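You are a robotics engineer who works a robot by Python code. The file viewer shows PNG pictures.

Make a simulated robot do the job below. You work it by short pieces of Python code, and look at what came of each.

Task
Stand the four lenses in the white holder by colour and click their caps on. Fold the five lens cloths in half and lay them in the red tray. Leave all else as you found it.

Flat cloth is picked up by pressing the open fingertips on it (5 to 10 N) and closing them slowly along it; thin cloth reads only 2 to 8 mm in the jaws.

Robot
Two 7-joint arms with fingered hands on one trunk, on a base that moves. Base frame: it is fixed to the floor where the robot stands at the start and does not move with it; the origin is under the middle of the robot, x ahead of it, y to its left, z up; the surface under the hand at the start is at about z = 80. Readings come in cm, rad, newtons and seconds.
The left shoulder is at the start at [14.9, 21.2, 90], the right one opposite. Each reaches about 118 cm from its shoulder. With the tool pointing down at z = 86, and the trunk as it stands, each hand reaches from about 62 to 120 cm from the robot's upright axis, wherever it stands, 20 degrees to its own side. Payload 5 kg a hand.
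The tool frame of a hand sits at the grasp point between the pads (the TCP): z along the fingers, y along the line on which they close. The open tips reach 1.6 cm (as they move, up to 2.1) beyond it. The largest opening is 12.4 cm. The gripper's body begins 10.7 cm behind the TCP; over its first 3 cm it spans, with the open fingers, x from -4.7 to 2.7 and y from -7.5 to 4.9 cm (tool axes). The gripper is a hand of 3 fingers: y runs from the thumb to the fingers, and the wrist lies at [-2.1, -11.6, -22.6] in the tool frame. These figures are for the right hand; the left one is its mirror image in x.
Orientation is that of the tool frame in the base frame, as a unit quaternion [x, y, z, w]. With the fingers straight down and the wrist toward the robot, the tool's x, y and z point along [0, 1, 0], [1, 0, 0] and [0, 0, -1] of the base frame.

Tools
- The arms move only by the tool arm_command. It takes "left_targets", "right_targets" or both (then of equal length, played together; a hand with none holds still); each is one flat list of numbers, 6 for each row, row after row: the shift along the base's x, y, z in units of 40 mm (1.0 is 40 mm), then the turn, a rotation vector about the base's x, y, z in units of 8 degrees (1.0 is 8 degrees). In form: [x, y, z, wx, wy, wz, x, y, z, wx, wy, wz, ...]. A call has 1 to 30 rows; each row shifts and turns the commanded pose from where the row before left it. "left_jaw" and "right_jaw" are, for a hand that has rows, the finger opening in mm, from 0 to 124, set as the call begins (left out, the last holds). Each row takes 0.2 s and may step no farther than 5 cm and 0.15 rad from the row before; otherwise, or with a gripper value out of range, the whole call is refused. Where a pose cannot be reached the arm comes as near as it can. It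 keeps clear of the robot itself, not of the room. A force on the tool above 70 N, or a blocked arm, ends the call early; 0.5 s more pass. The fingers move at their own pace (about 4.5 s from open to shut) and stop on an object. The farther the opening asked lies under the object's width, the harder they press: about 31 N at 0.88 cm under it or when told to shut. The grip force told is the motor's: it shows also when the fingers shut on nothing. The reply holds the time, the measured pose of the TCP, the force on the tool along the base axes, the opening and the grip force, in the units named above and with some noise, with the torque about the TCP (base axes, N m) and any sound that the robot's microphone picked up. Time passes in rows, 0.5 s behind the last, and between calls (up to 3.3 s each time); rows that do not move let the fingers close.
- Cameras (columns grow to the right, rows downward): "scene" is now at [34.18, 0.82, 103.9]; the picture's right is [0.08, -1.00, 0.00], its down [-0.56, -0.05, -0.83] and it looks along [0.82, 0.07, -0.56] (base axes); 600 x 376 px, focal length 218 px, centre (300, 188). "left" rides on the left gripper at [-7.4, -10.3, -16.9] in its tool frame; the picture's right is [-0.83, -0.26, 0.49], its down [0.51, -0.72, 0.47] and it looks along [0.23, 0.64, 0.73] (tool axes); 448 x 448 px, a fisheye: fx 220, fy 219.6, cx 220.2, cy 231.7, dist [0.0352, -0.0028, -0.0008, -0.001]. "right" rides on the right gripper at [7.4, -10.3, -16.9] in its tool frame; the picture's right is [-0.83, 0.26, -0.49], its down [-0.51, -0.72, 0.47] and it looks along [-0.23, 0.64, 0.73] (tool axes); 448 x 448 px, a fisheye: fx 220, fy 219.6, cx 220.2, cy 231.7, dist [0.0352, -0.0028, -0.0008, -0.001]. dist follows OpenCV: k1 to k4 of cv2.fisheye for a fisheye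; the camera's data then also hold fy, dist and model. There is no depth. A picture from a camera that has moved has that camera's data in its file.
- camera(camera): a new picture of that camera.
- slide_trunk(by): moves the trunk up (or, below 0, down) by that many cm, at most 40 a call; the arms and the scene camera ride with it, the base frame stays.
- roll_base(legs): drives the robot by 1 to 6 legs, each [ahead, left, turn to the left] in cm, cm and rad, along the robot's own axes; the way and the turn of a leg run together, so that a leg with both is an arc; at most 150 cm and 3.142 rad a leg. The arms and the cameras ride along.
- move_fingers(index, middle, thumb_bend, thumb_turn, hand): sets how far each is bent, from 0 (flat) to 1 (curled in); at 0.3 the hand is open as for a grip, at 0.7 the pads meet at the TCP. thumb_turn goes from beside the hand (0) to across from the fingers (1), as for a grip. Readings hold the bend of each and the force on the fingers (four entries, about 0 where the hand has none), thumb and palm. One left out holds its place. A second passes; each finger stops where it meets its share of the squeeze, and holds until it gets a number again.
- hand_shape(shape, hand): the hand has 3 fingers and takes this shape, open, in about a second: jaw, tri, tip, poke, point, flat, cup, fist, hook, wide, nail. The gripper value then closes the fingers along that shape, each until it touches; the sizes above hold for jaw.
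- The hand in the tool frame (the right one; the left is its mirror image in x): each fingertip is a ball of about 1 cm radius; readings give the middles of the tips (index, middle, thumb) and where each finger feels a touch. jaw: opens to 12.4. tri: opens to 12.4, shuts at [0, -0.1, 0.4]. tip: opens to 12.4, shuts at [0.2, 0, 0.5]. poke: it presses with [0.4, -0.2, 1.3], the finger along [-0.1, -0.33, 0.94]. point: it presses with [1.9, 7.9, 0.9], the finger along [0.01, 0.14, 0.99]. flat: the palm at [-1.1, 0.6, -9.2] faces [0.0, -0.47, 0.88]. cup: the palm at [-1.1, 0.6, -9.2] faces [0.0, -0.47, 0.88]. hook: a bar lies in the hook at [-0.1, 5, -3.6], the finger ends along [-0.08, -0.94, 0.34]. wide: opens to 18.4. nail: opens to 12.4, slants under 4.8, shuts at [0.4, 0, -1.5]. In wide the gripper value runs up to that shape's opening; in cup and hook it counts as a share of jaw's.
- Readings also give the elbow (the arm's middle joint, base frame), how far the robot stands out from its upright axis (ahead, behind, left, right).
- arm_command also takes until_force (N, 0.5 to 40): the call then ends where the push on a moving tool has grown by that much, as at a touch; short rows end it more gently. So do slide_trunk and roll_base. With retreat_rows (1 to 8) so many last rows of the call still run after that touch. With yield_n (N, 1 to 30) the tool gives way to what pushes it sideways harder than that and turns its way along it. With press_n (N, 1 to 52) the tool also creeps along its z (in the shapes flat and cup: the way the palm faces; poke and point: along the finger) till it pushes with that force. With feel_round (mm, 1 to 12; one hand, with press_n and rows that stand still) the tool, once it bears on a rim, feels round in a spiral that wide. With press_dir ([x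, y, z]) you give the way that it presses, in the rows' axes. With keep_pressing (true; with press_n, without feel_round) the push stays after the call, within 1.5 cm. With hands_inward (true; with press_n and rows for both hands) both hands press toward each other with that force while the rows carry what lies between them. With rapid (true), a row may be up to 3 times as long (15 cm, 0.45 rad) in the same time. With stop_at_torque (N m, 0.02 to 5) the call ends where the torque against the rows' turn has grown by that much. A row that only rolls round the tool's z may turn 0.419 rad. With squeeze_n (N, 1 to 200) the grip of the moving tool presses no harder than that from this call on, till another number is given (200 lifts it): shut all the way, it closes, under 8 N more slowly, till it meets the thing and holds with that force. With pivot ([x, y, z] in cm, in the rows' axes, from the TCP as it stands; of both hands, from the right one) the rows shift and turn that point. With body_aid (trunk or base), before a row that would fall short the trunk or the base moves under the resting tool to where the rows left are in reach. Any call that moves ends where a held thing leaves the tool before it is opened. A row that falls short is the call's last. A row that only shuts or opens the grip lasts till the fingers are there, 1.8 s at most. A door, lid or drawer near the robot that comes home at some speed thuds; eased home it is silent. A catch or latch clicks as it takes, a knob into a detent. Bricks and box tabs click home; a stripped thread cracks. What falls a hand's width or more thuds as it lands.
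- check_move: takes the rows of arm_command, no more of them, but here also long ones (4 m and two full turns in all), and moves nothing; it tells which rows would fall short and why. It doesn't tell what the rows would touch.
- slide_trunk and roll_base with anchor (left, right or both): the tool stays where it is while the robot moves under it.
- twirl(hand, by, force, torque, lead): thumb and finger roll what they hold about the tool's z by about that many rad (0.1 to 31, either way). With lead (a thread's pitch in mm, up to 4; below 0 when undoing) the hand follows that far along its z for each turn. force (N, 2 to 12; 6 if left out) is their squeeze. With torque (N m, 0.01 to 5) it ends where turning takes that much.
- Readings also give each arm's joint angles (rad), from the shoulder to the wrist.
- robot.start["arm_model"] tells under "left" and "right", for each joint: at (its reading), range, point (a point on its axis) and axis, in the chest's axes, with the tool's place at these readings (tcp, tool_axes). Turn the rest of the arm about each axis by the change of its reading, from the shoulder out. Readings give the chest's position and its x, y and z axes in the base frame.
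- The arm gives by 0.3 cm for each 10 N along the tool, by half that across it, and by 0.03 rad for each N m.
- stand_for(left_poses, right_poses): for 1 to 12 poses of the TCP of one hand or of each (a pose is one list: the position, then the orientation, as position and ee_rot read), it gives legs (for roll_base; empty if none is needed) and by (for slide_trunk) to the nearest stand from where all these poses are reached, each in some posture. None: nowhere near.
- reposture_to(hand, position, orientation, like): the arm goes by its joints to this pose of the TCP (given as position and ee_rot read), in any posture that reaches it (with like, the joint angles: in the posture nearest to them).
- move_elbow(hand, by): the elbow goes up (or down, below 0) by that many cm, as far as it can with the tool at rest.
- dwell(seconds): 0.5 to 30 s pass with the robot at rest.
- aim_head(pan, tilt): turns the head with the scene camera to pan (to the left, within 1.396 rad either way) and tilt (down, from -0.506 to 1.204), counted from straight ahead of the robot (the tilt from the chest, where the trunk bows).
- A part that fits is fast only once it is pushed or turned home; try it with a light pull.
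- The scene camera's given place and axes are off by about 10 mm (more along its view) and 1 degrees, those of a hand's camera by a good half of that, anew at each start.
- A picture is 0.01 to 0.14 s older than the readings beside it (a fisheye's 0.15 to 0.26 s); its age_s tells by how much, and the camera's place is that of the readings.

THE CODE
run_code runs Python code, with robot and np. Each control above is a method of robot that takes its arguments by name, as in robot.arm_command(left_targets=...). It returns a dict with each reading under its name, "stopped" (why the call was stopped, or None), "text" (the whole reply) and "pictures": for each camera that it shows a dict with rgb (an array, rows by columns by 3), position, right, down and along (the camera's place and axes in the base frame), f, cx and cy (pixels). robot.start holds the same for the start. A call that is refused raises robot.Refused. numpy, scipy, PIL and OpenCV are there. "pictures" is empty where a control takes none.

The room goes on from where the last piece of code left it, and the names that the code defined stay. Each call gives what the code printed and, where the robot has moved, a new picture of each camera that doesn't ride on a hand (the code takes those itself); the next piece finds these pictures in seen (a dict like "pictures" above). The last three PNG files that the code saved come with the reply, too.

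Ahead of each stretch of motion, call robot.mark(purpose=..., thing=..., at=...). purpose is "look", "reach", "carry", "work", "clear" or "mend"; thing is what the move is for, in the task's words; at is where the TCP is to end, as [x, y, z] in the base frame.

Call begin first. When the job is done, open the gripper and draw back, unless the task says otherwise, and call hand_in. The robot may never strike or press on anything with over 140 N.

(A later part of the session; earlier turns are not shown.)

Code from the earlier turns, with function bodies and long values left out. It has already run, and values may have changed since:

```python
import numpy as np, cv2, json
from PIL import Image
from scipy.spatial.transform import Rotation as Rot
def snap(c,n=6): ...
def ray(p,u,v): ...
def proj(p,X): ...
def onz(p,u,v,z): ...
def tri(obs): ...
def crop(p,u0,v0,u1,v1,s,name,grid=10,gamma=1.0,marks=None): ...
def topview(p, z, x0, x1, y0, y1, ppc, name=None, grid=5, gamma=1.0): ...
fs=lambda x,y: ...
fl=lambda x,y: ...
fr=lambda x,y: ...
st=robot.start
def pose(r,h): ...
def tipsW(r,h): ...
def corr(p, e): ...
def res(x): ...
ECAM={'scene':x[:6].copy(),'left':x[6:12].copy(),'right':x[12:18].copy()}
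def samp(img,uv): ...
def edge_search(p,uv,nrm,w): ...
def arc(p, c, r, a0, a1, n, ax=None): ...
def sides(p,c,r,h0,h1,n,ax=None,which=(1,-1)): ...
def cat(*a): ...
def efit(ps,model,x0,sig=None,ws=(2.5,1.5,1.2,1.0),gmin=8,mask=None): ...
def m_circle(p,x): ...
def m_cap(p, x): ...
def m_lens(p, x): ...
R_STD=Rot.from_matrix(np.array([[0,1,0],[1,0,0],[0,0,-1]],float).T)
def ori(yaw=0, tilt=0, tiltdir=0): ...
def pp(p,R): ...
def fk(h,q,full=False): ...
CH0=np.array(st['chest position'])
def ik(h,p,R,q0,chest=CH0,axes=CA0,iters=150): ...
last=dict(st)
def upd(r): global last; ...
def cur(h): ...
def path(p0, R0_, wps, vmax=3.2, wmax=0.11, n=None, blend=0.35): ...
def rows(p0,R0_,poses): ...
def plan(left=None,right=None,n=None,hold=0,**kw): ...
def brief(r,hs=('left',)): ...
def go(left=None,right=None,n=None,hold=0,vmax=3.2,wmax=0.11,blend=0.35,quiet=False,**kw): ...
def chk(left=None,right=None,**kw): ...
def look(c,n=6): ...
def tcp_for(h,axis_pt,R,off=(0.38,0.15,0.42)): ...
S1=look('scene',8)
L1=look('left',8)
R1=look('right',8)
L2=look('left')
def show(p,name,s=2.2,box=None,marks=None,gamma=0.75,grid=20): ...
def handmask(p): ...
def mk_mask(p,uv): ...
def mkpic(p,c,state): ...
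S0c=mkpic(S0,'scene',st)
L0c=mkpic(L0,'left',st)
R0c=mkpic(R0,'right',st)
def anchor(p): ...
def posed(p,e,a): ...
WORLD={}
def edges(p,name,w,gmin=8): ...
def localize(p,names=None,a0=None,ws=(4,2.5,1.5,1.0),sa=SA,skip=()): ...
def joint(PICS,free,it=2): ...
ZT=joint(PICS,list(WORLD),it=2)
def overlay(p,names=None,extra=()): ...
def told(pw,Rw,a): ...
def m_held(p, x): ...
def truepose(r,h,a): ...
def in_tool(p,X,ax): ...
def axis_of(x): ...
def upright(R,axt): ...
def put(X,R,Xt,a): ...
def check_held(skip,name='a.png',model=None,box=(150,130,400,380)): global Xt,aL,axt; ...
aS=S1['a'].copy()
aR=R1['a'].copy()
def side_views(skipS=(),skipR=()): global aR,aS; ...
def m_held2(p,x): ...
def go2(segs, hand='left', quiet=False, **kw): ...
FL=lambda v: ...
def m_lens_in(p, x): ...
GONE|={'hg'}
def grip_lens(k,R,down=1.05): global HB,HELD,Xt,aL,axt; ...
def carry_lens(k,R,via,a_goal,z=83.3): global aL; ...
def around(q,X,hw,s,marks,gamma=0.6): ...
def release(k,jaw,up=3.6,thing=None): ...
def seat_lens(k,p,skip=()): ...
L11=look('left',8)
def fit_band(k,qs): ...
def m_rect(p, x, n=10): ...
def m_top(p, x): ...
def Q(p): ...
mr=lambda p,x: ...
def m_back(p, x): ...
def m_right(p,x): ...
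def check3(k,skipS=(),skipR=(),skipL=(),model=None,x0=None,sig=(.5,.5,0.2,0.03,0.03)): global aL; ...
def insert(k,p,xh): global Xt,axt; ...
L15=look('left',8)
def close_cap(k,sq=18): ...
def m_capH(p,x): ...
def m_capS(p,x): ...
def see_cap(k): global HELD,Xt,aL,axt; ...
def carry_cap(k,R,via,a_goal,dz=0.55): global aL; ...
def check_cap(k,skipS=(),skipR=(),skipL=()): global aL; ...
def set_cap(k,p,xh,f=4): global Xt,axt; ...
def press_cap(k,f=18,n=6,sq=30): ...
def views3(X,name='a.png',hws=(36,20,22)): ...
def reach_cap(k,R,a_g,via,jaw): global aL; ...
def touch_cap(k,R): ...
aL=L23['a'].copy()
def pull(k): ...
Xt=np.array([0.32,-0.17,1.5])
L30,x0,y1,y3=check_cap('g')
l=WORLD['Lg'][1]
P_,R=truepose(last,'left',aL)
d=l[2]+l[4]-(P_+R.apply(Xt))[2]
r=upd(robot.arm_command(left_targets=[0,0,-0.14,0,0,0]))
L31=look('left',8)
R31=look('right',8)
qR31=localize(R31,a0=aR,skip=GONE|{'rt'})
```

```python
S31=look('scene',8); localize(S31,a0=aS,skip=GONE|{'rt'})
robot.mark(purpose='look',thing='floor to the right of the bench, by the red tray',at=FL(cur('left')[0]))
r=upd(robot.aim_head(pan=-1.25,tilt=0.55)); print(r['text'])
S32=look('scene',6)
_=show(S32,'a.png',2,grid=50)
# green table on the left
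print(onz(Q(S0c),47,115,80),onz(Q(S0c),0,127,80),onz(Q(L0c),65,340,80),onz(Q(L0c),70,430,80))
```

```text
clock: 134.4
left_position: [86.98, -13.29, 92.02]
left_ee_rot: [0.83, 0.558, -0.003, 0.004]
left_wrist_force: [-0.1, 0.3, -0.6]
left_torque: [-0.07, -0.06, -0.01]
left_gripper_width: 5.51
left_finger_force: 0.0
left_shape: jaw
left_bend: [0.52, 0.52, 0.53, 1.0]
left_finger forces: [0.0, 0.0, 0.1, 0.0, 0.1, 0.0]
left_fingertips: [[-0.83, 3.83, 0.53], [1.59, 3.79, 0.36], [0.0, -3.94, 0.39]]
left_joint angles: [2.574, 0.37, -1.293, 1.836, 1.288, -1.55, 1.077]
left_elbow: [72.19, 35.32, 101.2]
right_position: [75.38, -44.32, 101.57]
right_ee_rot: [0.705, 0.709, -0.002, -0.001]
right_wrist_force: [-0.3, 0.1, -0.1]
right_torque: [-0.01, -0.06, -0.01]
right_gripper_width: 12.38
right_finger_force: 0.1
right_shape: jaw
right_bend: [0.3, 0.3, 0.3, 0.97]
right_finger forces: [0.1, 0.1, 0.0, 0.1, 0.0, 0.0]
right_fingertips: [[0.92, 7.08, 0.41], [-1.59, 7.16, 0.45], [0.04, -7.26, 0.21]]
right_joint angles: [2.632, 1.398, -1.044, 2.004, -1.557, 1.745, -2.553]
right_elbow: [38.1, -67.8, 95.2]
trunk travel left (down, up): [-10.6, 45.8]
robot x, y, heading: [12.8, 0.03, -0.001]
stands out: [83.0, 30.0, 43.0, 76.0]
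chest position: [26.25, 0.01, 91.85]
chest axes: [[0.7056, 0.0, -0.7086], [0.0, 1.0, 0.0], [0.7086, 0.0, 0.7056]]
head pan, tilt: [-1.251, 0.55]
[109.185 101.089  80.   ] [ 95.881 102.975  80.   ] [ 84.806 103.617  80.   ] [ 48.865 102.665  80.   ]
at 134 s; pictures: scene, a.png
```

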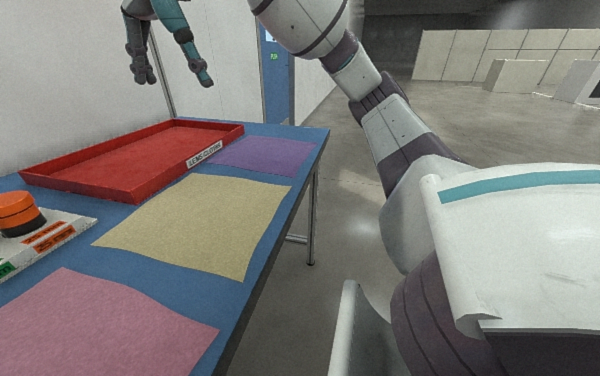

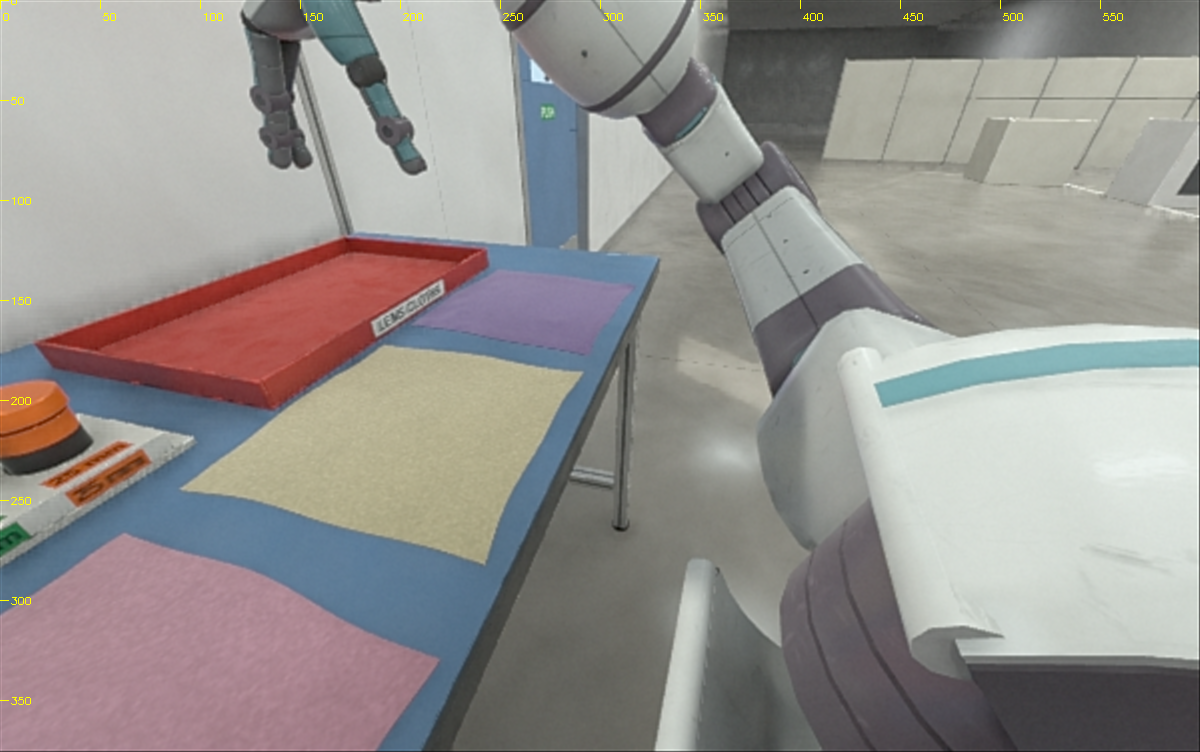

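```python
def outline(q,poly,n=25,w=1.6,z=None,iters=3):
    # refine a quadrilateral on the table: returns edge points per side (BL,BR,FR,FL order)
    z=ZT+0.1 if z is None else z; poly=np.array(poly,float); out=[]
    for i in range(4):
        a,b=poly[i],poly[(i+1)%4]; t=np.linspace(0.05,0.95,n)[:,None]; P_=a+t*(b-a); d=(b-a)/np.linalg.norm(b-a); nr=np.array([-d[1],d[0]])
        s=np.arange(-w,w+1e-6,0.05); X=P_[:,None,:]+s[None,:,None]*nr; X=np.concatenate([X,np.full(X.shape[:2]+(1,),z)],-1)
        uv=proj(q,X); v=samp(q['rgb'],uv); g=np.linalg.norm(v[:,6:]-v[:,:-6],axis=-1); j=g.argmax(1)
        ok=(mk_mask(q,uv[:,0])*mk_mask(q,uv[:,-1]))>0
        E=P_+s[3:-3][j][:,None]*nr; E[~ok]=np.nan; out.append(E)
    return out
CL={'grey':[(104.2,40.6),(106,15.9),(80.2,14.0),(78.8,38.8)],'white':[(74.3,37.8),(76.05,12.95),(50.05,11.15),(48.07,35.95)],'pink':[(76.8,7.2),(77,-17.64),(50.93,-17.7),(50.66,7.2)],
'yellow':[(77.66,-21.64),(79.5,-46.4),(53.7,-48.2),(51.63,-23.46)],'purple':[(80.4,-51.9),(80.5,-76.6),(54.7,-76.8),(54.4,-52.1)]}
qS32=posed(S32,ECAM['scene'],np.zeros(6))
for k,qs in (('grey',[Q(S1),Q(R1),Q(L11),Q(L2)]),('white',[Q(S0c),Q(L0c),Q(L1)]),('pink',[Q(S0c),Q(L0c),Q(R0c)]),('yellow',[Q(R0c),qR31,qS32]),('purple',[Q(R0c),qR31,Q(R1),qS32])):
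    print(k)
    for q in qs:
        E=outline(q,CL[k]); print('   ',q['cam'],'far',np.nanmean(E[0][:,0]).round(2),'near',np.nanmean(E[2][:,0]).round(2),'right',np.nanmean(E[1][9:16,1]).round(2),'left',np.nanmean(E[3][9:16,1]).round(2),[int(np.isfinite(e[:,0]).sum()) for e in E])
def pair(c,d=9.9,psi=3.3,al=6,be=4,tau=0):
    out={}; Rp=Rot.from_euler('z',psi,degrees=True)
    for h,s in(('left',1),('right',-1)):
        R=Rp*Rot.from_euler('y',-tau,degrees=True)*Rot.from_euler('x',-s*be,degrees=True)*Rot.from_euler('z',-s*al,degrees=True)*R_STD
        out[h]=(np.array(c,float)+Rp.apply([0,s*d,0]),R)
    return out
pp_=pair([90,0,82]); print([ (h,(p+R.apply([(-7.4 if h=='left' else 7.4),-10.3,-16.9])).round(1)) for h,(p,R) in pp_.items()])
def test(base,cs,**kw):
    print('base',base)
    for c,tau in cs:
        s=''
        for h,(p,R) in pair(c,tau=tau,**kw).items():
            q,ep,er,el=ik(h,p,R,qs0[h],CH0+[base[0],base[1],0]); s+=' | %s q6 %.2f q7 %.2f q4 %.2f err %.1f %.2f el %s'%(h[0],q[5],q[6],q[3],ep,er,el.round(0))
        print('  ',c,tau,s)
qs0={h:st[h+'_joint angles'] for h in('left','right')}
test((12.8,0),[((92.5,27.4,81.6),0),((92.5,27.4,100),0)])
test((2,-50),[((65.6,-35,81.6),0),((65.6,-35,99),0),((67.7,-64.5,81.6),0),((67.7,-64.5,99),0),((109,-43,98),0),((109,-63,98),0),((109,-63,94),10),((97,-63,82),10),((85,-63,96),0),((96,-43,82),0)])
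```

```text
grey
    scene far 105.17 near 79.59 right 14.24 left 39.25 [25, 25, 25, 25]
code63:18: RuntimeWarning: Mean of empty slice
  E=outline(q,CL[k]); print('   ',q['cam'],'far',np.nanmean(E[0][:,0]).round(2),'near',np.nanmean(E[2][:,0]).round(2),'right',np.nanmean(E[1][9:16,1]).round(2),'left',np.nanmean(E[3][9:16,1]).round(2),[int(np.isfinite(e[:,0]).sum()) for e in E])
    right far 105.62 near nan right 14.17 left nan [18, 18, 0, 0]
    left far 105.46 near nan right 14.39 left nan [25, 23, 0, 0]
    left far 105.31 near 80.18 right 14.32 left nan [21, 17, 2, 0]
white
    scene far 75.4 near 49.65 right 11.44 left 36.55 [25, 25, 25, 25]
    left far 75.52 near 49.6 right 11.44 left 36.55 [22, 25, 25, 13]
    left far 75.7 near nan right 11.5 left 36.74 [15, 19, 0, 15]
pink
    scene far 77.08 near 51.28 right -18.2 left 6.87 [25, 25, 25, 25]
    left far 77.14 near 51.32 right nan left 6.85 [25, 8, 8, 25]
    right far 77.16 near 50.96 right -18.23 left nan [25, 25, 9, 7]
yellow
    right far 78.85 near 53.34 right -47.63 left -22.86 [23, 12, 25, 25]
    right far 78.84 near 53.67 right -47.71 left -22.86 [25, 25, 14, 18]
    scene far 79.11 near 53.24 right -48.41 left -23.39 [25, 25, 25, 25]
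purple
    right far 81.6 near 54.58 right -76.7 left -52.01 [9, 25, 25, 15]
    right far 80.68 near 54.93 right -76.89 left -52.21 [3, 25, 4, 15]
    right far 81.43 near nan right -76.5 left -51.96 [25, 21, 0, 21]
    scene far 81.27 near 54.54 right -77.81 left -53.17 [25, 25, 25, 25]
[('left', array([78.7,  4.2, 99.3])), ('right', array([79.3, -5.4, 99.3]))]
base (12.8, 0)
   (92.5, 27.4, 81.6) 0  | l q6 -1.30 q7 0.66 q4 1.94 err 0.0 0.00 el [46. 66. 91.] | r q6 1.48 q7 -1.83 q4 1.73 err 0.0 0.00 el [ 74. -31.  97.]
   (92.5, 27.4, 100) 0  | l q6 -1.60 q7 0.58 q4 1.74 err 0.0 0.00 el [51. 63. 97.] | r q6 1.60 q7 -1.98 q4 1.53 err 0.0 0.00 el [ 72. -28. 107.]
base (2, -50)
   (65.6, -35, 81.6) 0  | l q6 -1.45 q7 1.08 q4 2.41 err 0.0 0.00 el [33. 16. 92.] | r q6 1.60 q7 -1.61 q4 2.26 err 0.0 0.00 el [ 58. -94.  98.]
   (65.6, -35, 99) 0  | l q6 -1.71 q7 1.01 q4 2.19 err 0.0 0.00 el [38. 14. 98.] | r q6 1.70 q7 -1.75 q4 2.06 err 0.0 0.00 el [ 56. -92. 107.]
   (67.7, -64.5, 81.6) 0  | l q6 -1.68 q7 1.62 q4 2.25 err 0.0 0.00 el [59. -7. 97.] | r q6 1.37 q7 -2.21 q4 2.32 err 0.0 0.00 el [  34. -116.   92.]
   (67.7, -64.5, 99) 0  | l q6 -1.78 q7 1.48 q4 2.04 err 0.0 0.00 el [ 57.  -9. 107.] | r q6 1.62 q7 -2.28 q4 2.11 err 0.0 0.00 el [  39. -113.   98.]
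   (109, -43, 98) 0  | l q6 -1.41 q7 0.46 q4 0.93 err 0.0 0.00 el [ 60. -12. 101.] | r q6 1.35 q7 -2.72 q4 0.77 err 0.0 0.00 el [ 63. -78. 103.]
   (109, -63, 98) 0  | l q6 -1.39 q7 0.62 q4 0.78 err 0.0 0.00 el [ 63. -26. 103.] | r q6 1.37 q7 -2.93 q4 0.81 err 0.0 0.00 el [ 60. -89. 102.]
   (109, -63, 94) 10  | l q6 -1.28 q7 0.81 q4 1.09 err 0.0 0.00 el [ 63. -20.  99.] | r q6 1.18 q7 -2.78 q4 1.11 err 0.0 0.00 el [ 58. -96.  97.]
   (97, -63, 82) 10  | l q6 -1.35 q7 1.15 q4 1.63 err 0.0 0.00 el [ 61. -11.  93.] | r q6 1.12 q7 -2.47 q4 1.66 err 0.0 0.00 el [  50. -106.   91.]
   (85, -63, 96) 0  | l q6 -1.63 q7 1.17 q4 1.71 err 0.0 0.00 el [ 59. -10. 102.] | r q6 1.49 q7 -2.45 q4 1.75 err 0.0 0.00 el [  48. -107.   98.]
   (96, -43, 82) 0  | l q6 -1.36 q7 0.84 q4 1.63 err 0.0 0.00 el [54.  1. 92.] | r q6 1.32 q7 -2.27 q4 1.53 err 0.0 0.00 el [ 60. -93.  94.]
at 134 s; pictures: none, as the robot has not moved
```

```python
AE={'left':np.array([-0.2,0.15,0.05,0.003,0.003,0]),'right':np.array([-0.25,0.2,0.0,0,0,0.0])}
def tp(c,**kw):
    pr=pair(c,**kw); return {h:(pr[h][0]-AE[h][:3],pr[h][1]) for h in pr}
cg_=np.array([92.5,26.8,ZT+1.6]); KW=dict(d=9.9,psi=3.7,al=7,be=2,tau=-1.0)
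W1=tp(cg_+[0,0,3],**KW)
wl=[(np.array([90.5,27,92.5]),W1['left'][1]),W1['left']]
wr=[(np.array([89,6,95.5]),W1['right'][1]),W1['right']]
def plan2(Ws,n):
    return {h+'_targets':rows(*cur(h),path(*cur(h),w,n=n)) for h,w in Ws.items()}
a=plan(left=wl,right=wr,vmax=3.4); n=len(a['left_targets'])//6
PL=np.array(a['left_targets']).reshape(-1,6)[:,:3].cumsum(0)*4+cur('left')[0]; PR=np.array(a['right_targets']).reshape(-1,6)[:,:3].cumsum(0)*4+cur('right')[0]
print(n,np.c_[PL,PR,np.linalg.norm(PL-PR,axis=1)].round(1)[::2])
print(robot.check_move(**a)['text'])
```

```text
22 [[ 87.  -12.6  92.   75.6 -43.5 101.5  34.2]
 [ 87.4  -8.   92.1  77.2 -37.8 100.8  32.7]
 [ 87.9  -2.7  92.1  78.9 -31.2 100.   30.9]
 [ 88.4   2.5  92.2  80.7 -24.7  99.2  29.1]
 [ 88.8   7.8  92.3  82.5 -18.1  98.4  27.4]
 [ 89.3  13.1  92.3  84.2 -11.6  97.6  25.7]
 [ 89.7  18.3  92.4  86.   -5.   96.8  24. ]
 [ 90.2  23.6  92.4  87.8   1.5  96.   22.5]
 [ 90.8  28.4  91.1  89.6   7.3  93.7  21.2]
 [ 91.4  32.5  88.   91.5  12.1  89.3  20.4]
 [ 92.   36.   85.   93.2  16.1  85.2  19.9]]
every row is in reach
left fingertips at the last pose, as now bent (base frame): [[95.8, 35.5, 84.1], [95.9, 38.0, 84.1], [88.2, 36.8, 84.2]]
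right fingertips at the last pose, as now bent (base frame): [[100.3, 19.0, 84.1], [100.8, 16.5, 84.0], [86.4, 15.4, 84.5]]
at 134 s; pictures: scene
```

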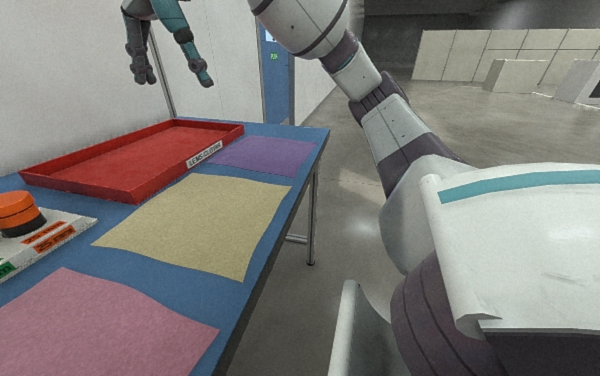

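```python
robot.mark(purpose='reach',thing='grey lens cloth',at=FL(tp(cg_,**KW)['left'][0]))
r=upd(robot.aim_head(pan=0.082,tilt=0.599))
r=go(left=wl,right=wr,vmax=3.4,hold=1,left_jaw=50,right_jaw=50)
def look2(n=6):
    o={}
    for h in('left','right'):
        p=look(h,n); p['a']=AE[h].copy(); o[h]=p
    return o
V=look2()
ims=[show(V[h],'/tmp/t.bmp',1.5,gamma=0.6,grid=50) for h in('left','right')]
Image.fromarray(np.hstack(ims)).save('a.png')
ims=[topview(Q(V[h]),ZT+0.1,74,112,8,46,16,gamma=0.6) for h in('left','right')]
Image.fromarray(np.hstack(ims)).save('b.png')
for h in V:
    E=outline(Q(V[h]),CL['grey']); print(h,[np.round(e[::4],1).tolist() for e in E])
```

```text
t 141.2 stopped: None
  left [92.1, 36.53, 84.55] F [0.2, 0.5, -0.5] T [-0.09, -0.01, -0.04] w 4.97 g 0.0 [0.0, 0.0, 0.0, 0.1, 0.0, 0.0] tips [[-0.91, 3.44, 0.47], [1.62, 3.36, 0.53], [0.04, -3.58, 0.39]] q [2.36, 1.215, -1.213, 1.915, 1.34, -1.377, 0.648] el [47.39, 64.9, 92.0]
  right [93.48, 16.7, 84.62] F [-0.4, -0.1, -0.1] T [0.02, -0.08, 0.0] w 4.99 g 0.1 [0.0, 0.1, 0.1, 0.1, 0.0, 0.1] tips [[0.81, 3.36, 0.5], [-1.51, 3.44, 0.55], [0.03, -3.61, 0.31]] q [2.484, 0.269, -1.374, 1.688, -2.005, 1.541, -1.923] el [74.2, -30.49, 97.4]
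  >> left joints allow a turn about the tool's z of: [2.793, -1.745]
  >> right joints allow a turn about the tool's z of: [2.443, -0.873]
left [[[nan, nan], [104.5, 35.7], [105.2, 32.0], [105.6, 28.3], [105.6, 24.6], [105.4, 20.8], [105.7, 17.1]], [[104.7, 15.4], [100.8, 15.7], [97.0, 14.9], [93.1, 14.6], [89.2, 14.7], [85.3, 14.7], [nan, nan]], [[nan, nan], [nan, nan], [80.2, 22.7], [79.8, 26.4], [79.6, 30.1], [79.4, 33.9], [78.6, 37.5]], [[80.1, 38.8], [83.9, 38.9], [87.7, 39.3], [nan, nan], [nan, nan], [nan, nan], [nan, nan]]]
right [[[103.6, 39.3], [104.0, 35.6], [104.6, 31.9], [105.1, 28.2], [105.0, 24.5], [104.8, 20.8], [nan, nan]], [[nan, nan], [nan, nan], [97.0, 15.3], [nan, nan], [89.2, 15.1], [85.3, 15.1], [81.4, 14.8]], [[80.0, 15.2], [80.2, 19.0], [80.0, 22.7], [79.6, 26.4], [79.5, 30.1], [nan, nan], [nan, nan]], [[nan, nan], [nan, nan], [87.7, 39.4], [91.5, 39.6], [95.3, 39.5], [99.1, 40.9], [102.9, 40.8]]]
at 141 s; pictures: scene, a.png, b.png
```

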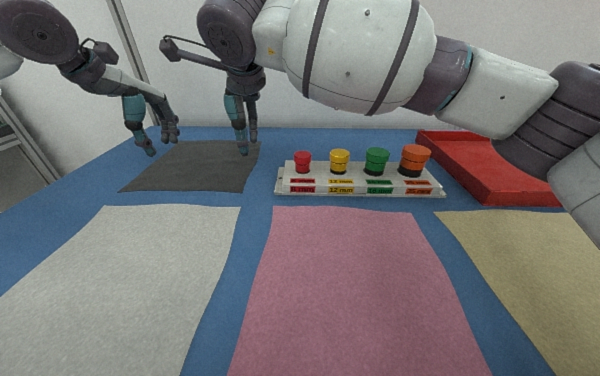

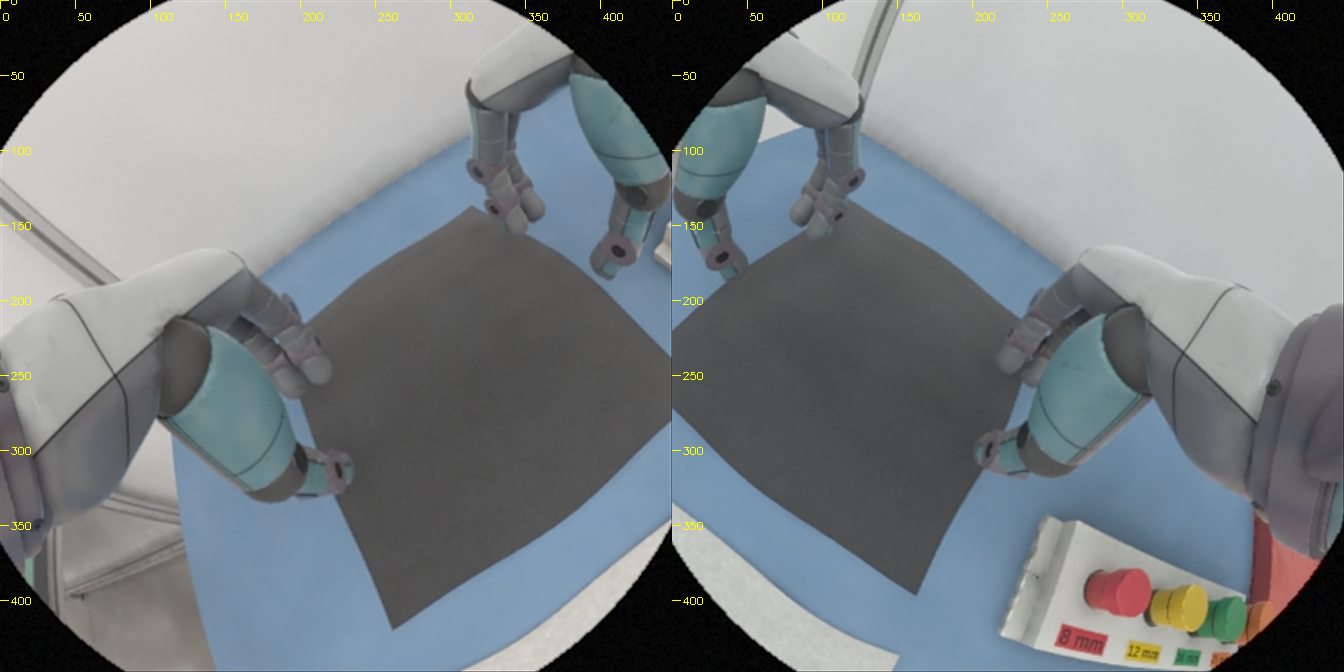

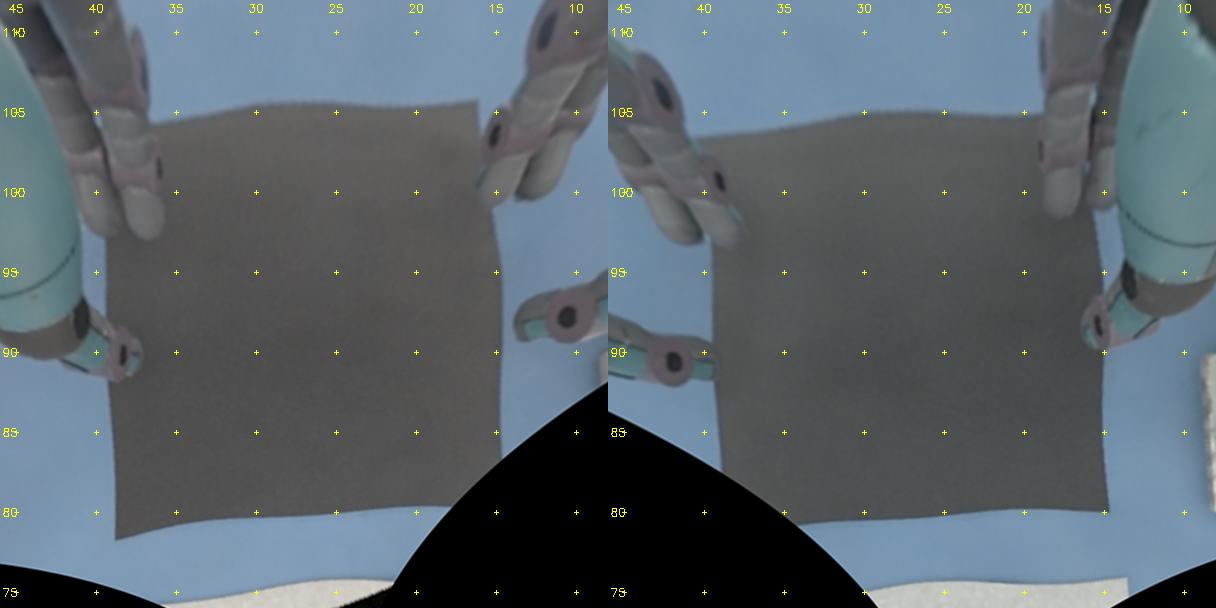

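```python
pl,Rl=cur('left'); pr_,Rr=cur('right')
tl_=np.array([pl[0]-0.15,pl[1]+0.05,81.95]); tr_=np.array([pr_[0]-0.4,pr_[1]+0.5,81.85])
go(left=[(tl_,Rl)],right=[(tr_,Rr)],n=3,quiet=True)
Z=lambda n:[0.]*6*n
r=upd(robot.arm_command(left_targets=Z(4),right_targets=Z(4),press_n=7)); brief(r,('left','right'))
```

```text
t 143.7 stopped: None
  left [91.9, 36.57, 81.51] F [1.3, 1.4, 5.9] T [-0.04, -0.06, -0.06] w 5.1 g 0.0 [0.0, 0.0, 0.0, 0.0, 0.1, 0.0] tips [[-0.91, 3.44, 0.47], [1.64, 3.51, 0.39], [0.04, -3.58, 0.39]] q [2.306, 1.236, -1.218, 1.943, 1.304, -1.328, 0.663] el [46.51, 65.21, 91.01]
  right [93.03, 17.26, 81.23] F [0.6, 1.0, 7.2] T [-0.07, -0.18, 0.01] w 5.07 g 0.1 [0.0, 0.0, 0.1, 0.1, 0.0, 0.0] tips [[0.81, 3.36, 0.5], [-1.55, 3.46, 0.35], [0.03, -3.61, 0.31]] q [2.447, 0.269, -1.403, 1.717, -2.051, 1.518, -1.888] el [74.39, -30.5, 95.61]
  >> left joints allow a turn about the tool's z of: [3.316, -2.443]
  >> right joints allow a turn about the tool's z of: [5.236, -0.873]
at 144 s; pictures: scene
```

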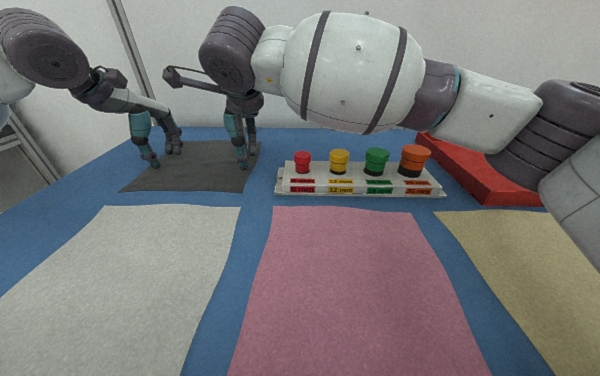

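```python
robot.mark(purpose='work',thing='grey lens cloth',at=FL(cur('left')[0]+[0,0,18]))
r=upd(robot.arm_command(left_targets=Z(12),right_targets=Z(12),press_n=7,left_jaw=0,right_jaw=0,squeeze_n=30)); brief(r,('left','right'))
def shots(box=None,top=None,z=None,s=1.5,gamma=0.6,ppc=14):
    global V
    V=look2(5)
    ims=[show(V[h],'/tmp/t.bmp',s,box,gamma=gamma,grid=50) for h in('left','right')]
    Image.fromarray(np.hstack(ims)).save('a.png')
    if top is not None:
        ims=[topview(Q(V[h]),ZT+0.1 if z is None else z,*top,ppc,gamma=gamma) for h in('left','right')]
        Image.fromarray(np.hstack(ims)).save('b.png')
shots(top=(74,112,8,46),ppc=16)
```

```text
t 147.8 stopped: stopped in row 1 (right hand): the held thing left the tool; the commanded pose is now the measured one
  left [91.79, 36.46, 81.31] F [-0.6, 0.3, 1.6] T [-0.07, 0.02, -0.04] w 0.44 g 30.3 [0.0, 0.0, 0.0, 0.0, 0.0, 0.0] tips [[-0.99, 0.0, 0.37], [1.52, 1.32, 0.03], [0.1, -1.05, 0.12]] q [2.302, 1.232, -1.215, 1.943, 1.307, -1.335, 0.665] el [46.71, 65.18, 90.9]
  right [93.0, 17.23, 81.2] F [0.6, 1.2, 6.9] T [-0.12, -0.27, -0.02] w 0.0 g 0.0 [0.0, 0.0, 0.1, 0.0, 0.1, 0.1] tips [[0.94, 0.13, 0.39], [-1.41, 2.22, 0.37], [-0.73, 0.33, 0.11]] q [2.447, 0.269, -1.403, 1.717, -2.051, 1.518, -1.887] el [74.41, -30.5, 95.5]
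  >> left joints allow a turn about the tool's z of: [3.316, -2.443]
  >> right joints allow a turn about the tool's z of: [5.236, -0.873]
  >> stopped in row 1 (right hand): the held thing left the tool; the commanded pose is now the measured one
at 148 s; pictures: scene, a.png, b.png
```

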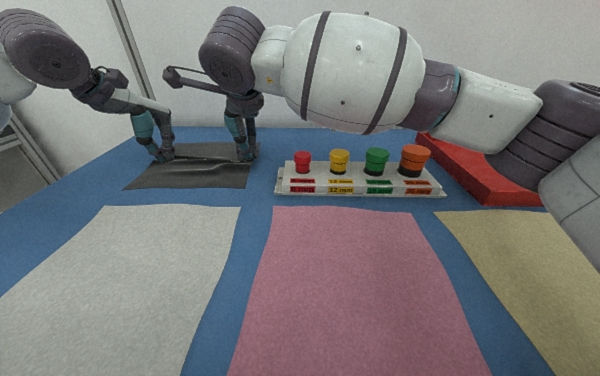

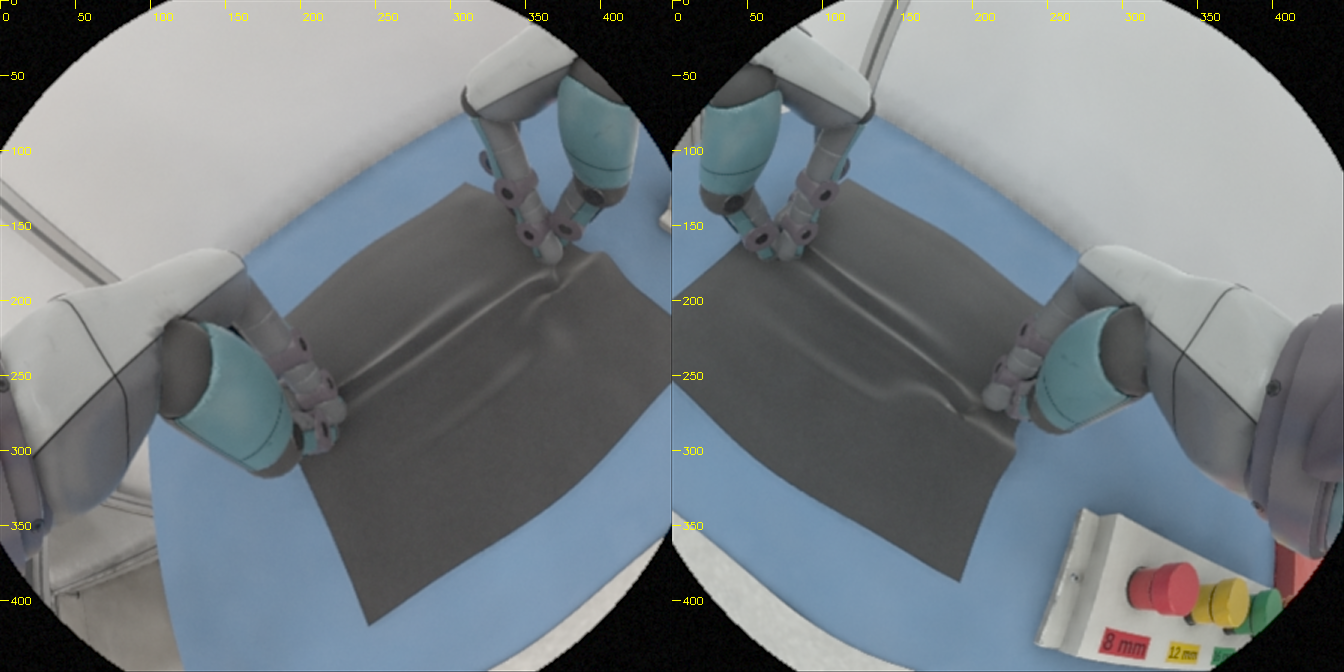

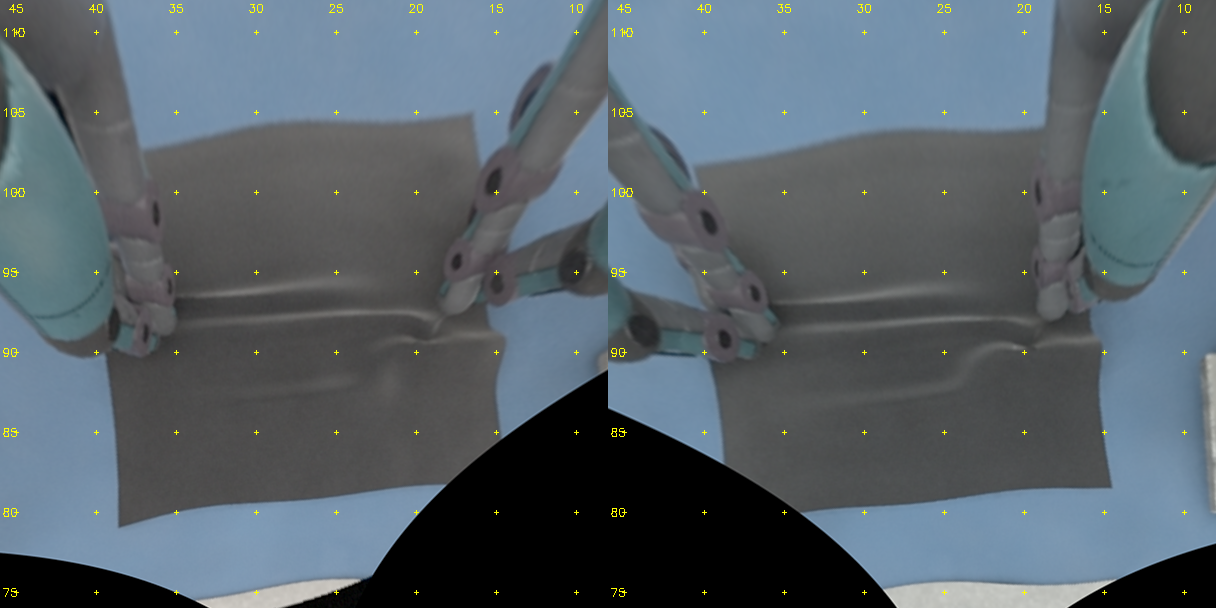

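```python
V=look2(12); s=look('scene',12)
a1=crop(V['left'],170,230,270,330,6,'/tmp/t.bmp',grid=0,gamma=0.5); a2=crop(V['right'],170,230,270,330,6,'/tmp/t.bmp',grid=0,gamma=0.5)
b1=crop(V['right'],25,125,125,205,6,'/tmp/t.bmp',grid=0,gamma=0.5); b2=crop(V['left'],320,125,420,205,6,'/tmp/t.bmp',grid=0,gamma=0.5)
Image.fromarray(np.vstack([np.hstack([a1,a2]),np.hstack([b1,b2])])).save('a.png')
_=crop(s,120,120,280,200,8,'b.png',grid=0,gamma=0.6)
print(last['text'])
```

```text
clock: 147.8
left_position: [91.79, 36.46, 81.31]
left_ee_rot: [0.727, 0.687, -0.017, 0.008]
left_wrist_force: [-0.6, 0.3, 1.6]
left_torque: [-0.07, 0.02, -0.04]
left_gripper_width: 0.44
left_finger_force: 30.3
left_shape: jaw
left_bend: [0.71, 0.7, 0.68, 1.0]
left_finger forces: [0.0, 0.0, 0.0, 0.0, 0.0, 0.0]
left_fingertips: [[-0.99, 0.0, 0.37], [1.52, 1.32, 0.03], [0.1, -1.05, 0.12]]
left_joint angles: [2.302, 1.232, -1.215, 1.943, 1.307, -1.335, 0.665]
left_elbow: [46.71, 65.18, 90.9]
right_position: [93.0, 17.23, 81.2]
right_ee_rot: [0.639, 0.769, 0.008, -0.016]
right_wrist_force: [0.6, 1.2, 6.9]
right_torque: [-0.12, -0.27, -0.02]
right_gripper_width: 0.0
right_finger_force: 0.0
right_shape: jaw
right_bend: [0.71, 0.63, 0.7, 1.0]
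right_finger forces: [0.0, 0.0, 0.1, 0.0, 0.1, 0.1]
right_fingertips: [[0.94, 0.13, 0.39], [-1.41, 2.22, 0.37], [-0.73, 0.33, 0.11]]
right_joint angles: [2.447, 0.269, -1.403, 1.717, -2.051, 1.518, -1.887]
right_elbow: [74.41, -30.5, 95.5]
left joints allow a turn about the tool's z of: [3.316, -2.443]
right joints allow a turn about the tool's z of: [5.236, -0.873]
trunk travel left (down, up): [-10.8, 45.6]
robot x, y, heading: [12.8, 0.03, -0.001]
stands out: [88.0, 30.0, 74.0, 38.0]
chest position: [26.09, -0.0, 92.08]
chest axes: [[0.7077, 0.0001, -0.7065], [0.0, 1.0, 0.0002], [0.7065, -0.0001, 0.7077]]
head pan, tilt: [0.084, 0.6]
stopped in row 1 (right hand): the held thing left the tool; the commanded pose is now the measured one
at 148 s; pictures: a.png, b.png
```

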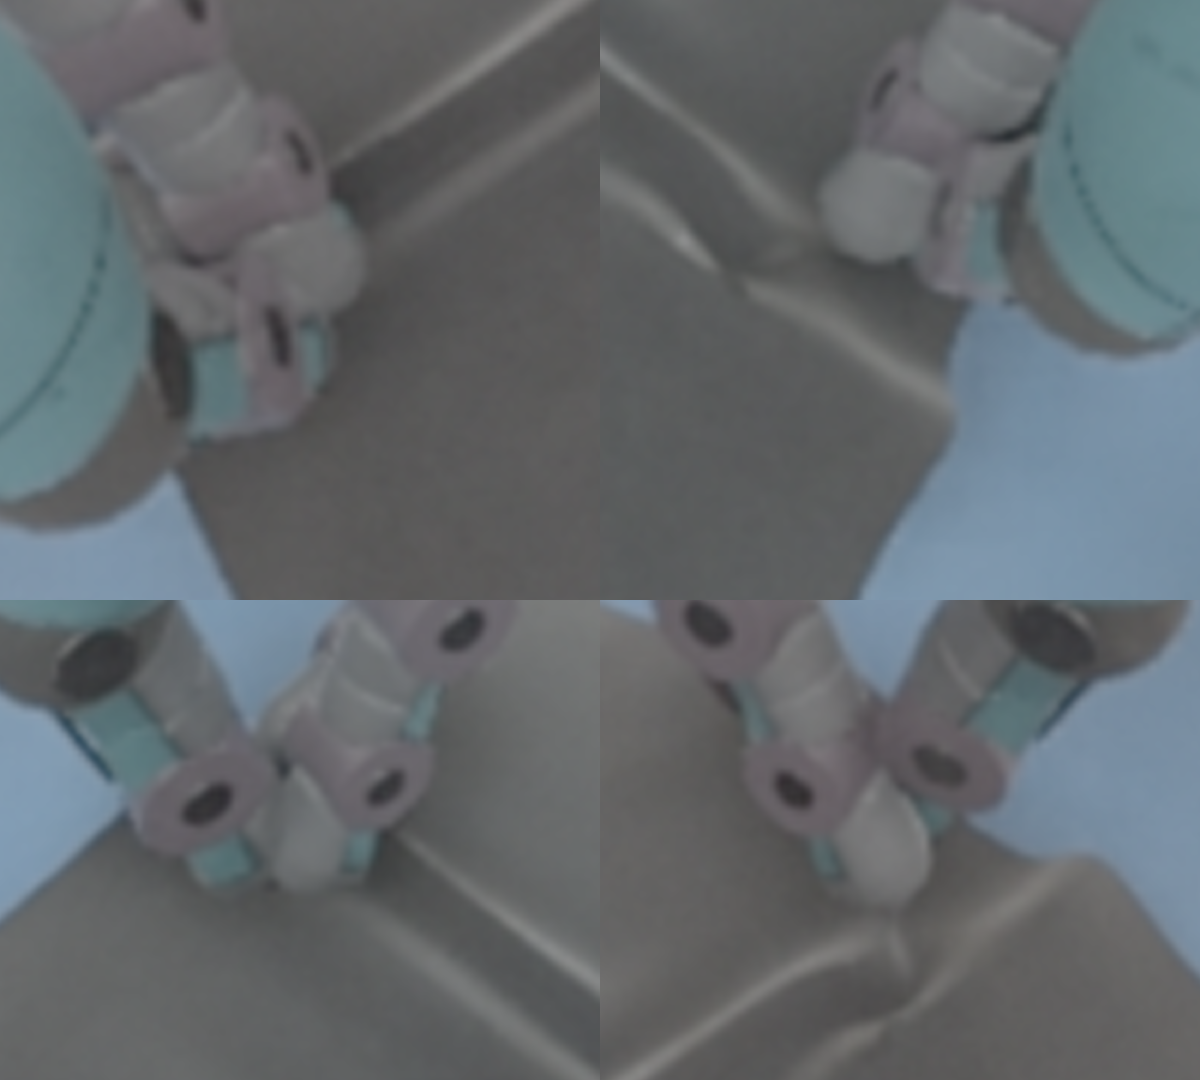

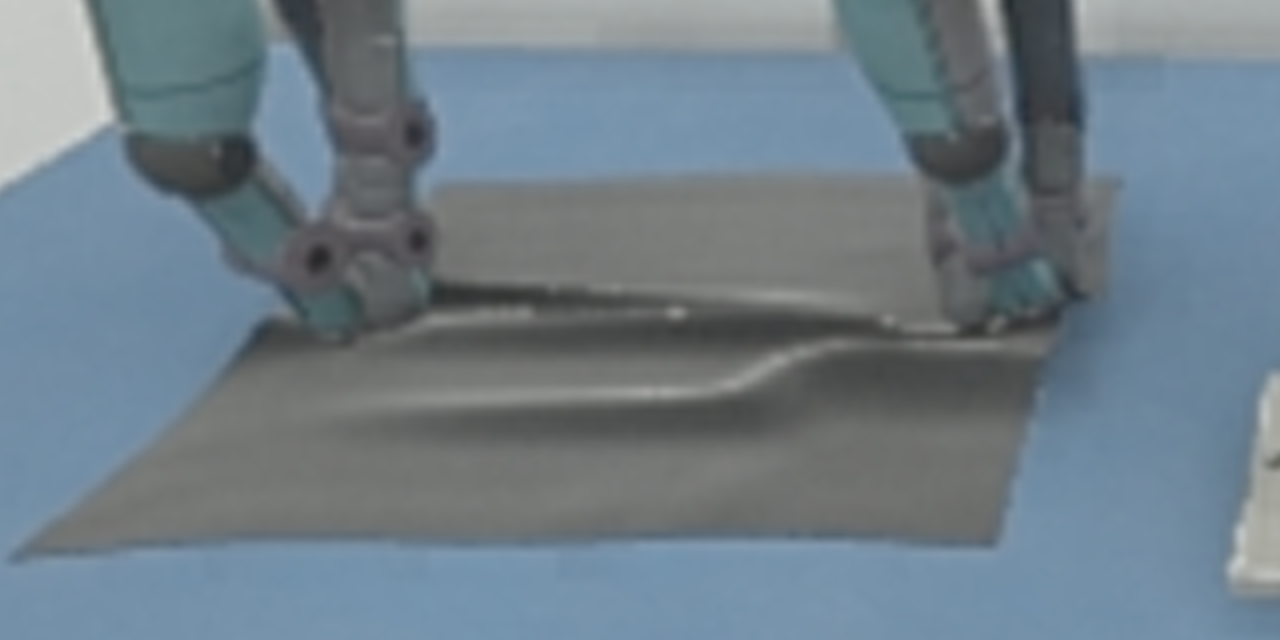

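```python
U=lambda dz,n:[0,0,dz/n/4,0,0,0]*n
r=upd(robot.arm_command(left_targets=U(3,4)+Z(1),right_targets=U(3,4)+Z(1))); brief(r,('left','right'))
shots(top=(74,112,8,46),ppc=16)
s=look('scene',8); _=crop(s,110,110,280,200,7,'c.png',grid=0,gamma=0.6)
```

```text
t 148.8 stopped: stopped in row 3 (left hand): the held thing left the tool; the commanded pose is now the measured one
  left [91.91, 36.52, 83.26] F [-0.1, 0.3, -0.8] T [-0.07, -0.07, -0.02] w 0.08 g 0.1 [0.0, 0.0, 0.1, 0.0, 0.0, 0.1] tips [[-0.86, 0.44, 0.47], [1.48, 1.5, 0.46], [0.09, -1.08, 0.39]] q [2.321, 1.222, -1.194, 1.927, 1.325, -1.368, 0.653] el [47.09, 65.0, 91.31]
  right [93.0, 17.3, 82.88] F [-0.6, 0.0, 0.0] T [0.0, -0.08, -0.02] w 0.0 g 30.2 [0.0, 0.0, 0.1, 0.0, 0.1, 0.0] tips [[0.94, -0.21, 0.28], [-1.48, 1.9, 0.38], [-0.52, 0.8, -0.03]] q [2.466, 0.264, -1.388, 1.703, -2.025, 1.532, -1.899] el [74.31, -30.3, 96.49]
  >> left joints allow a turn about the tool's z of: [3.142, -1.92]
  >> right joints allow a turn about the tool's z of: [2.618, -0.873]
  >> stopped in row 3 (left hand): the held thing left the tool; the commanded pose is now the measured one
at 149 s; pictures: scene, a.png, b.png, c.png
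```

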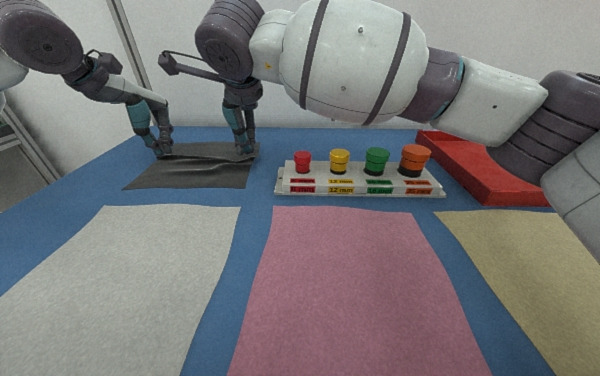

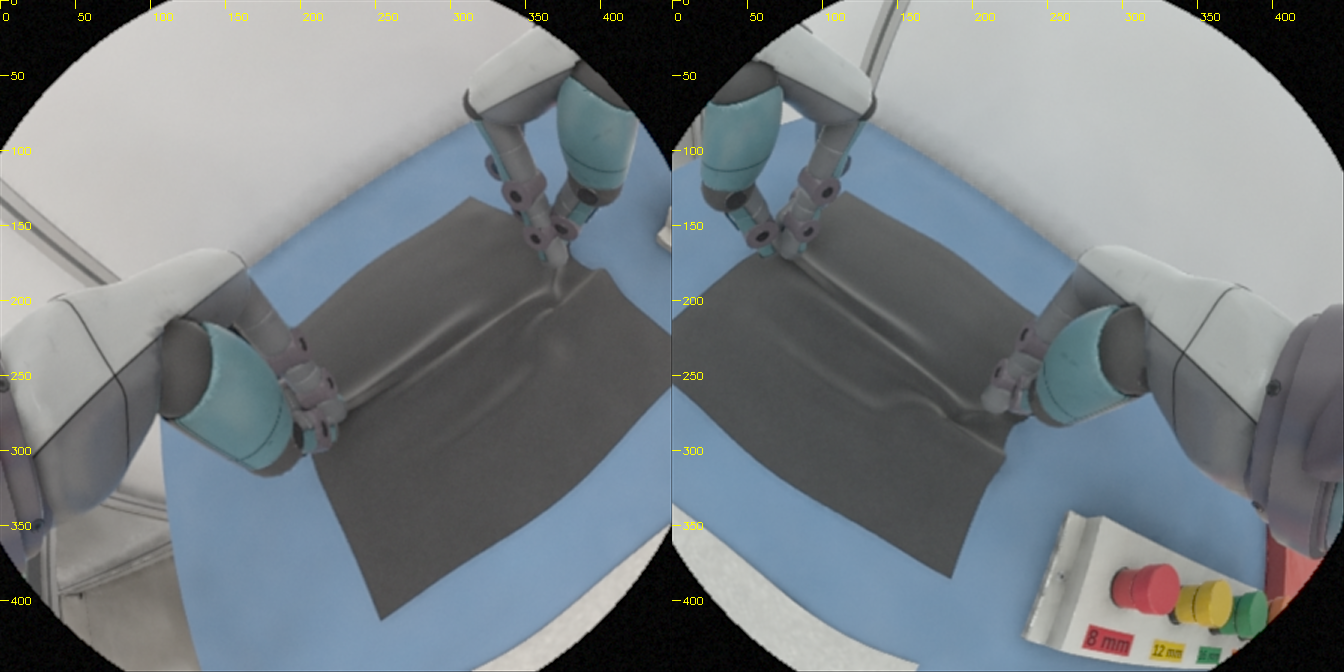

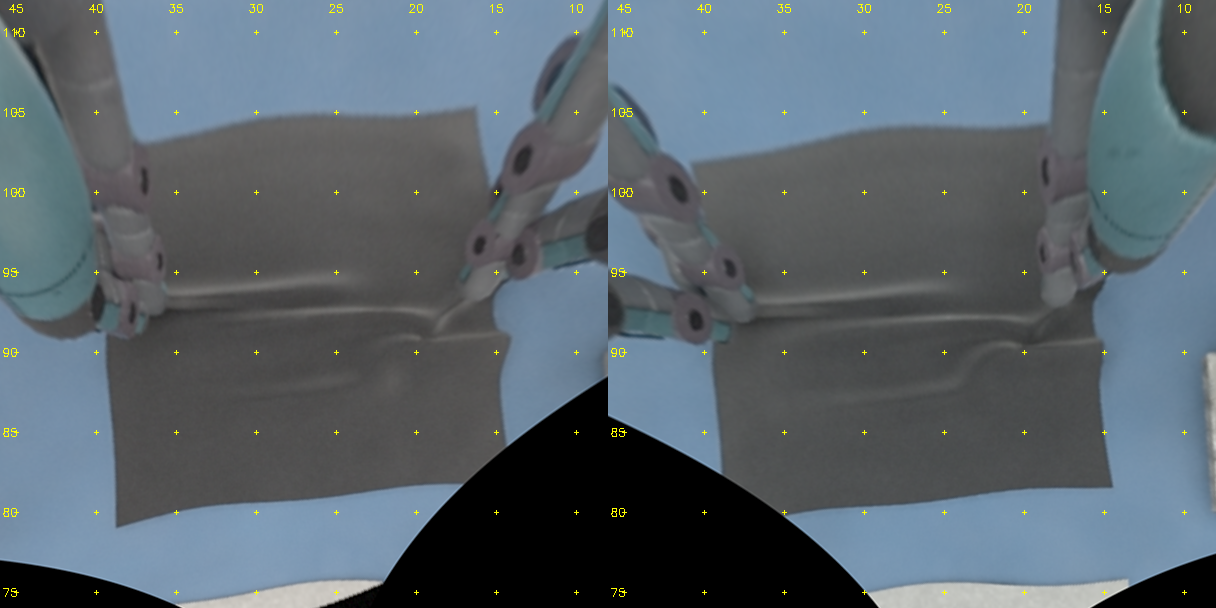

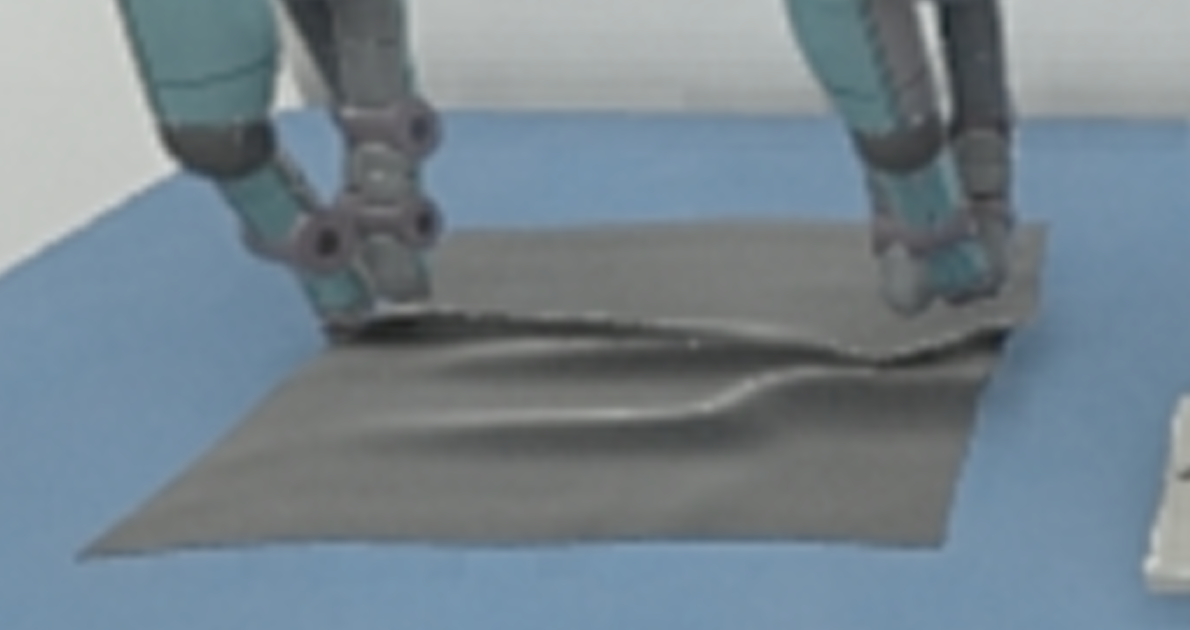

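```python
robot.mark(purpose='mend',thing='grey lens cloth',at=[91.5,36.3,81.4])
pr2=pair([0,0,0],psi=3.7,al=9,be=0,tau=0.3)
tl_=np.array([91.55,36.3,82.4]); tr_=np.array([93.1,17.7,82.3])
a=plan(left=[(tl_+[0,0,1.2],pr2['left'][1])],right=[(tr_+[0,0,1.2],pr2['right'][1])],n=3,hold=6)
r=upd(robot.arm_command(**a,left_jaw=92,right_jaw=92,squeeze_n=200)); brief(r,('left','right'))
F0={h:(np.array(last[h+'_wrist_force']),np.array(last[h+'_torque'])) for h in('left','right')}
```

```text
t 150.7 stopped: None
  left [91.6, 36.31, 83.63] F [0.2, 0.1, -0.5] T [-0.03, -0.02, -0.01] w 9.41 g 0.1 [0.0, 0.1, 0.0, 0.0, 0.0, 0.0] tips [[-0.86, 5.61, 0.45], [1.53, 5.51, 0.55], [0.15, -5.66, 0.34]] q [2.327, 1.223, -1.19, 1.948, 1.307, -1.37, 0.625] el [46.99, 64.99, 91.39]
  right [93.1, 17.7, 83.52] F [-0.7, -0.1, -0.3] T [0.05, -0.14, 0.0] w 9.2 g 0.0 [0.1, 0.0, 0.0, 0.0, 0.0, 0.0] tips [[0.94, 5.58, 0.49], [-1.58, 5.49, 0.52], [-0.03, -5.78, 0.37]] q [2.484, 0.253, -1.396, 1.702, -2.037, 1.529, -1.939] el [74.29, -29.68, 97.2]
  >> left joints allow a turn about the tool's z of: [2.967, -1.92]
  >> right joints allow a turn about the tool's z of: [2.618, -0.873]
at 151 s; pictures: scene
```

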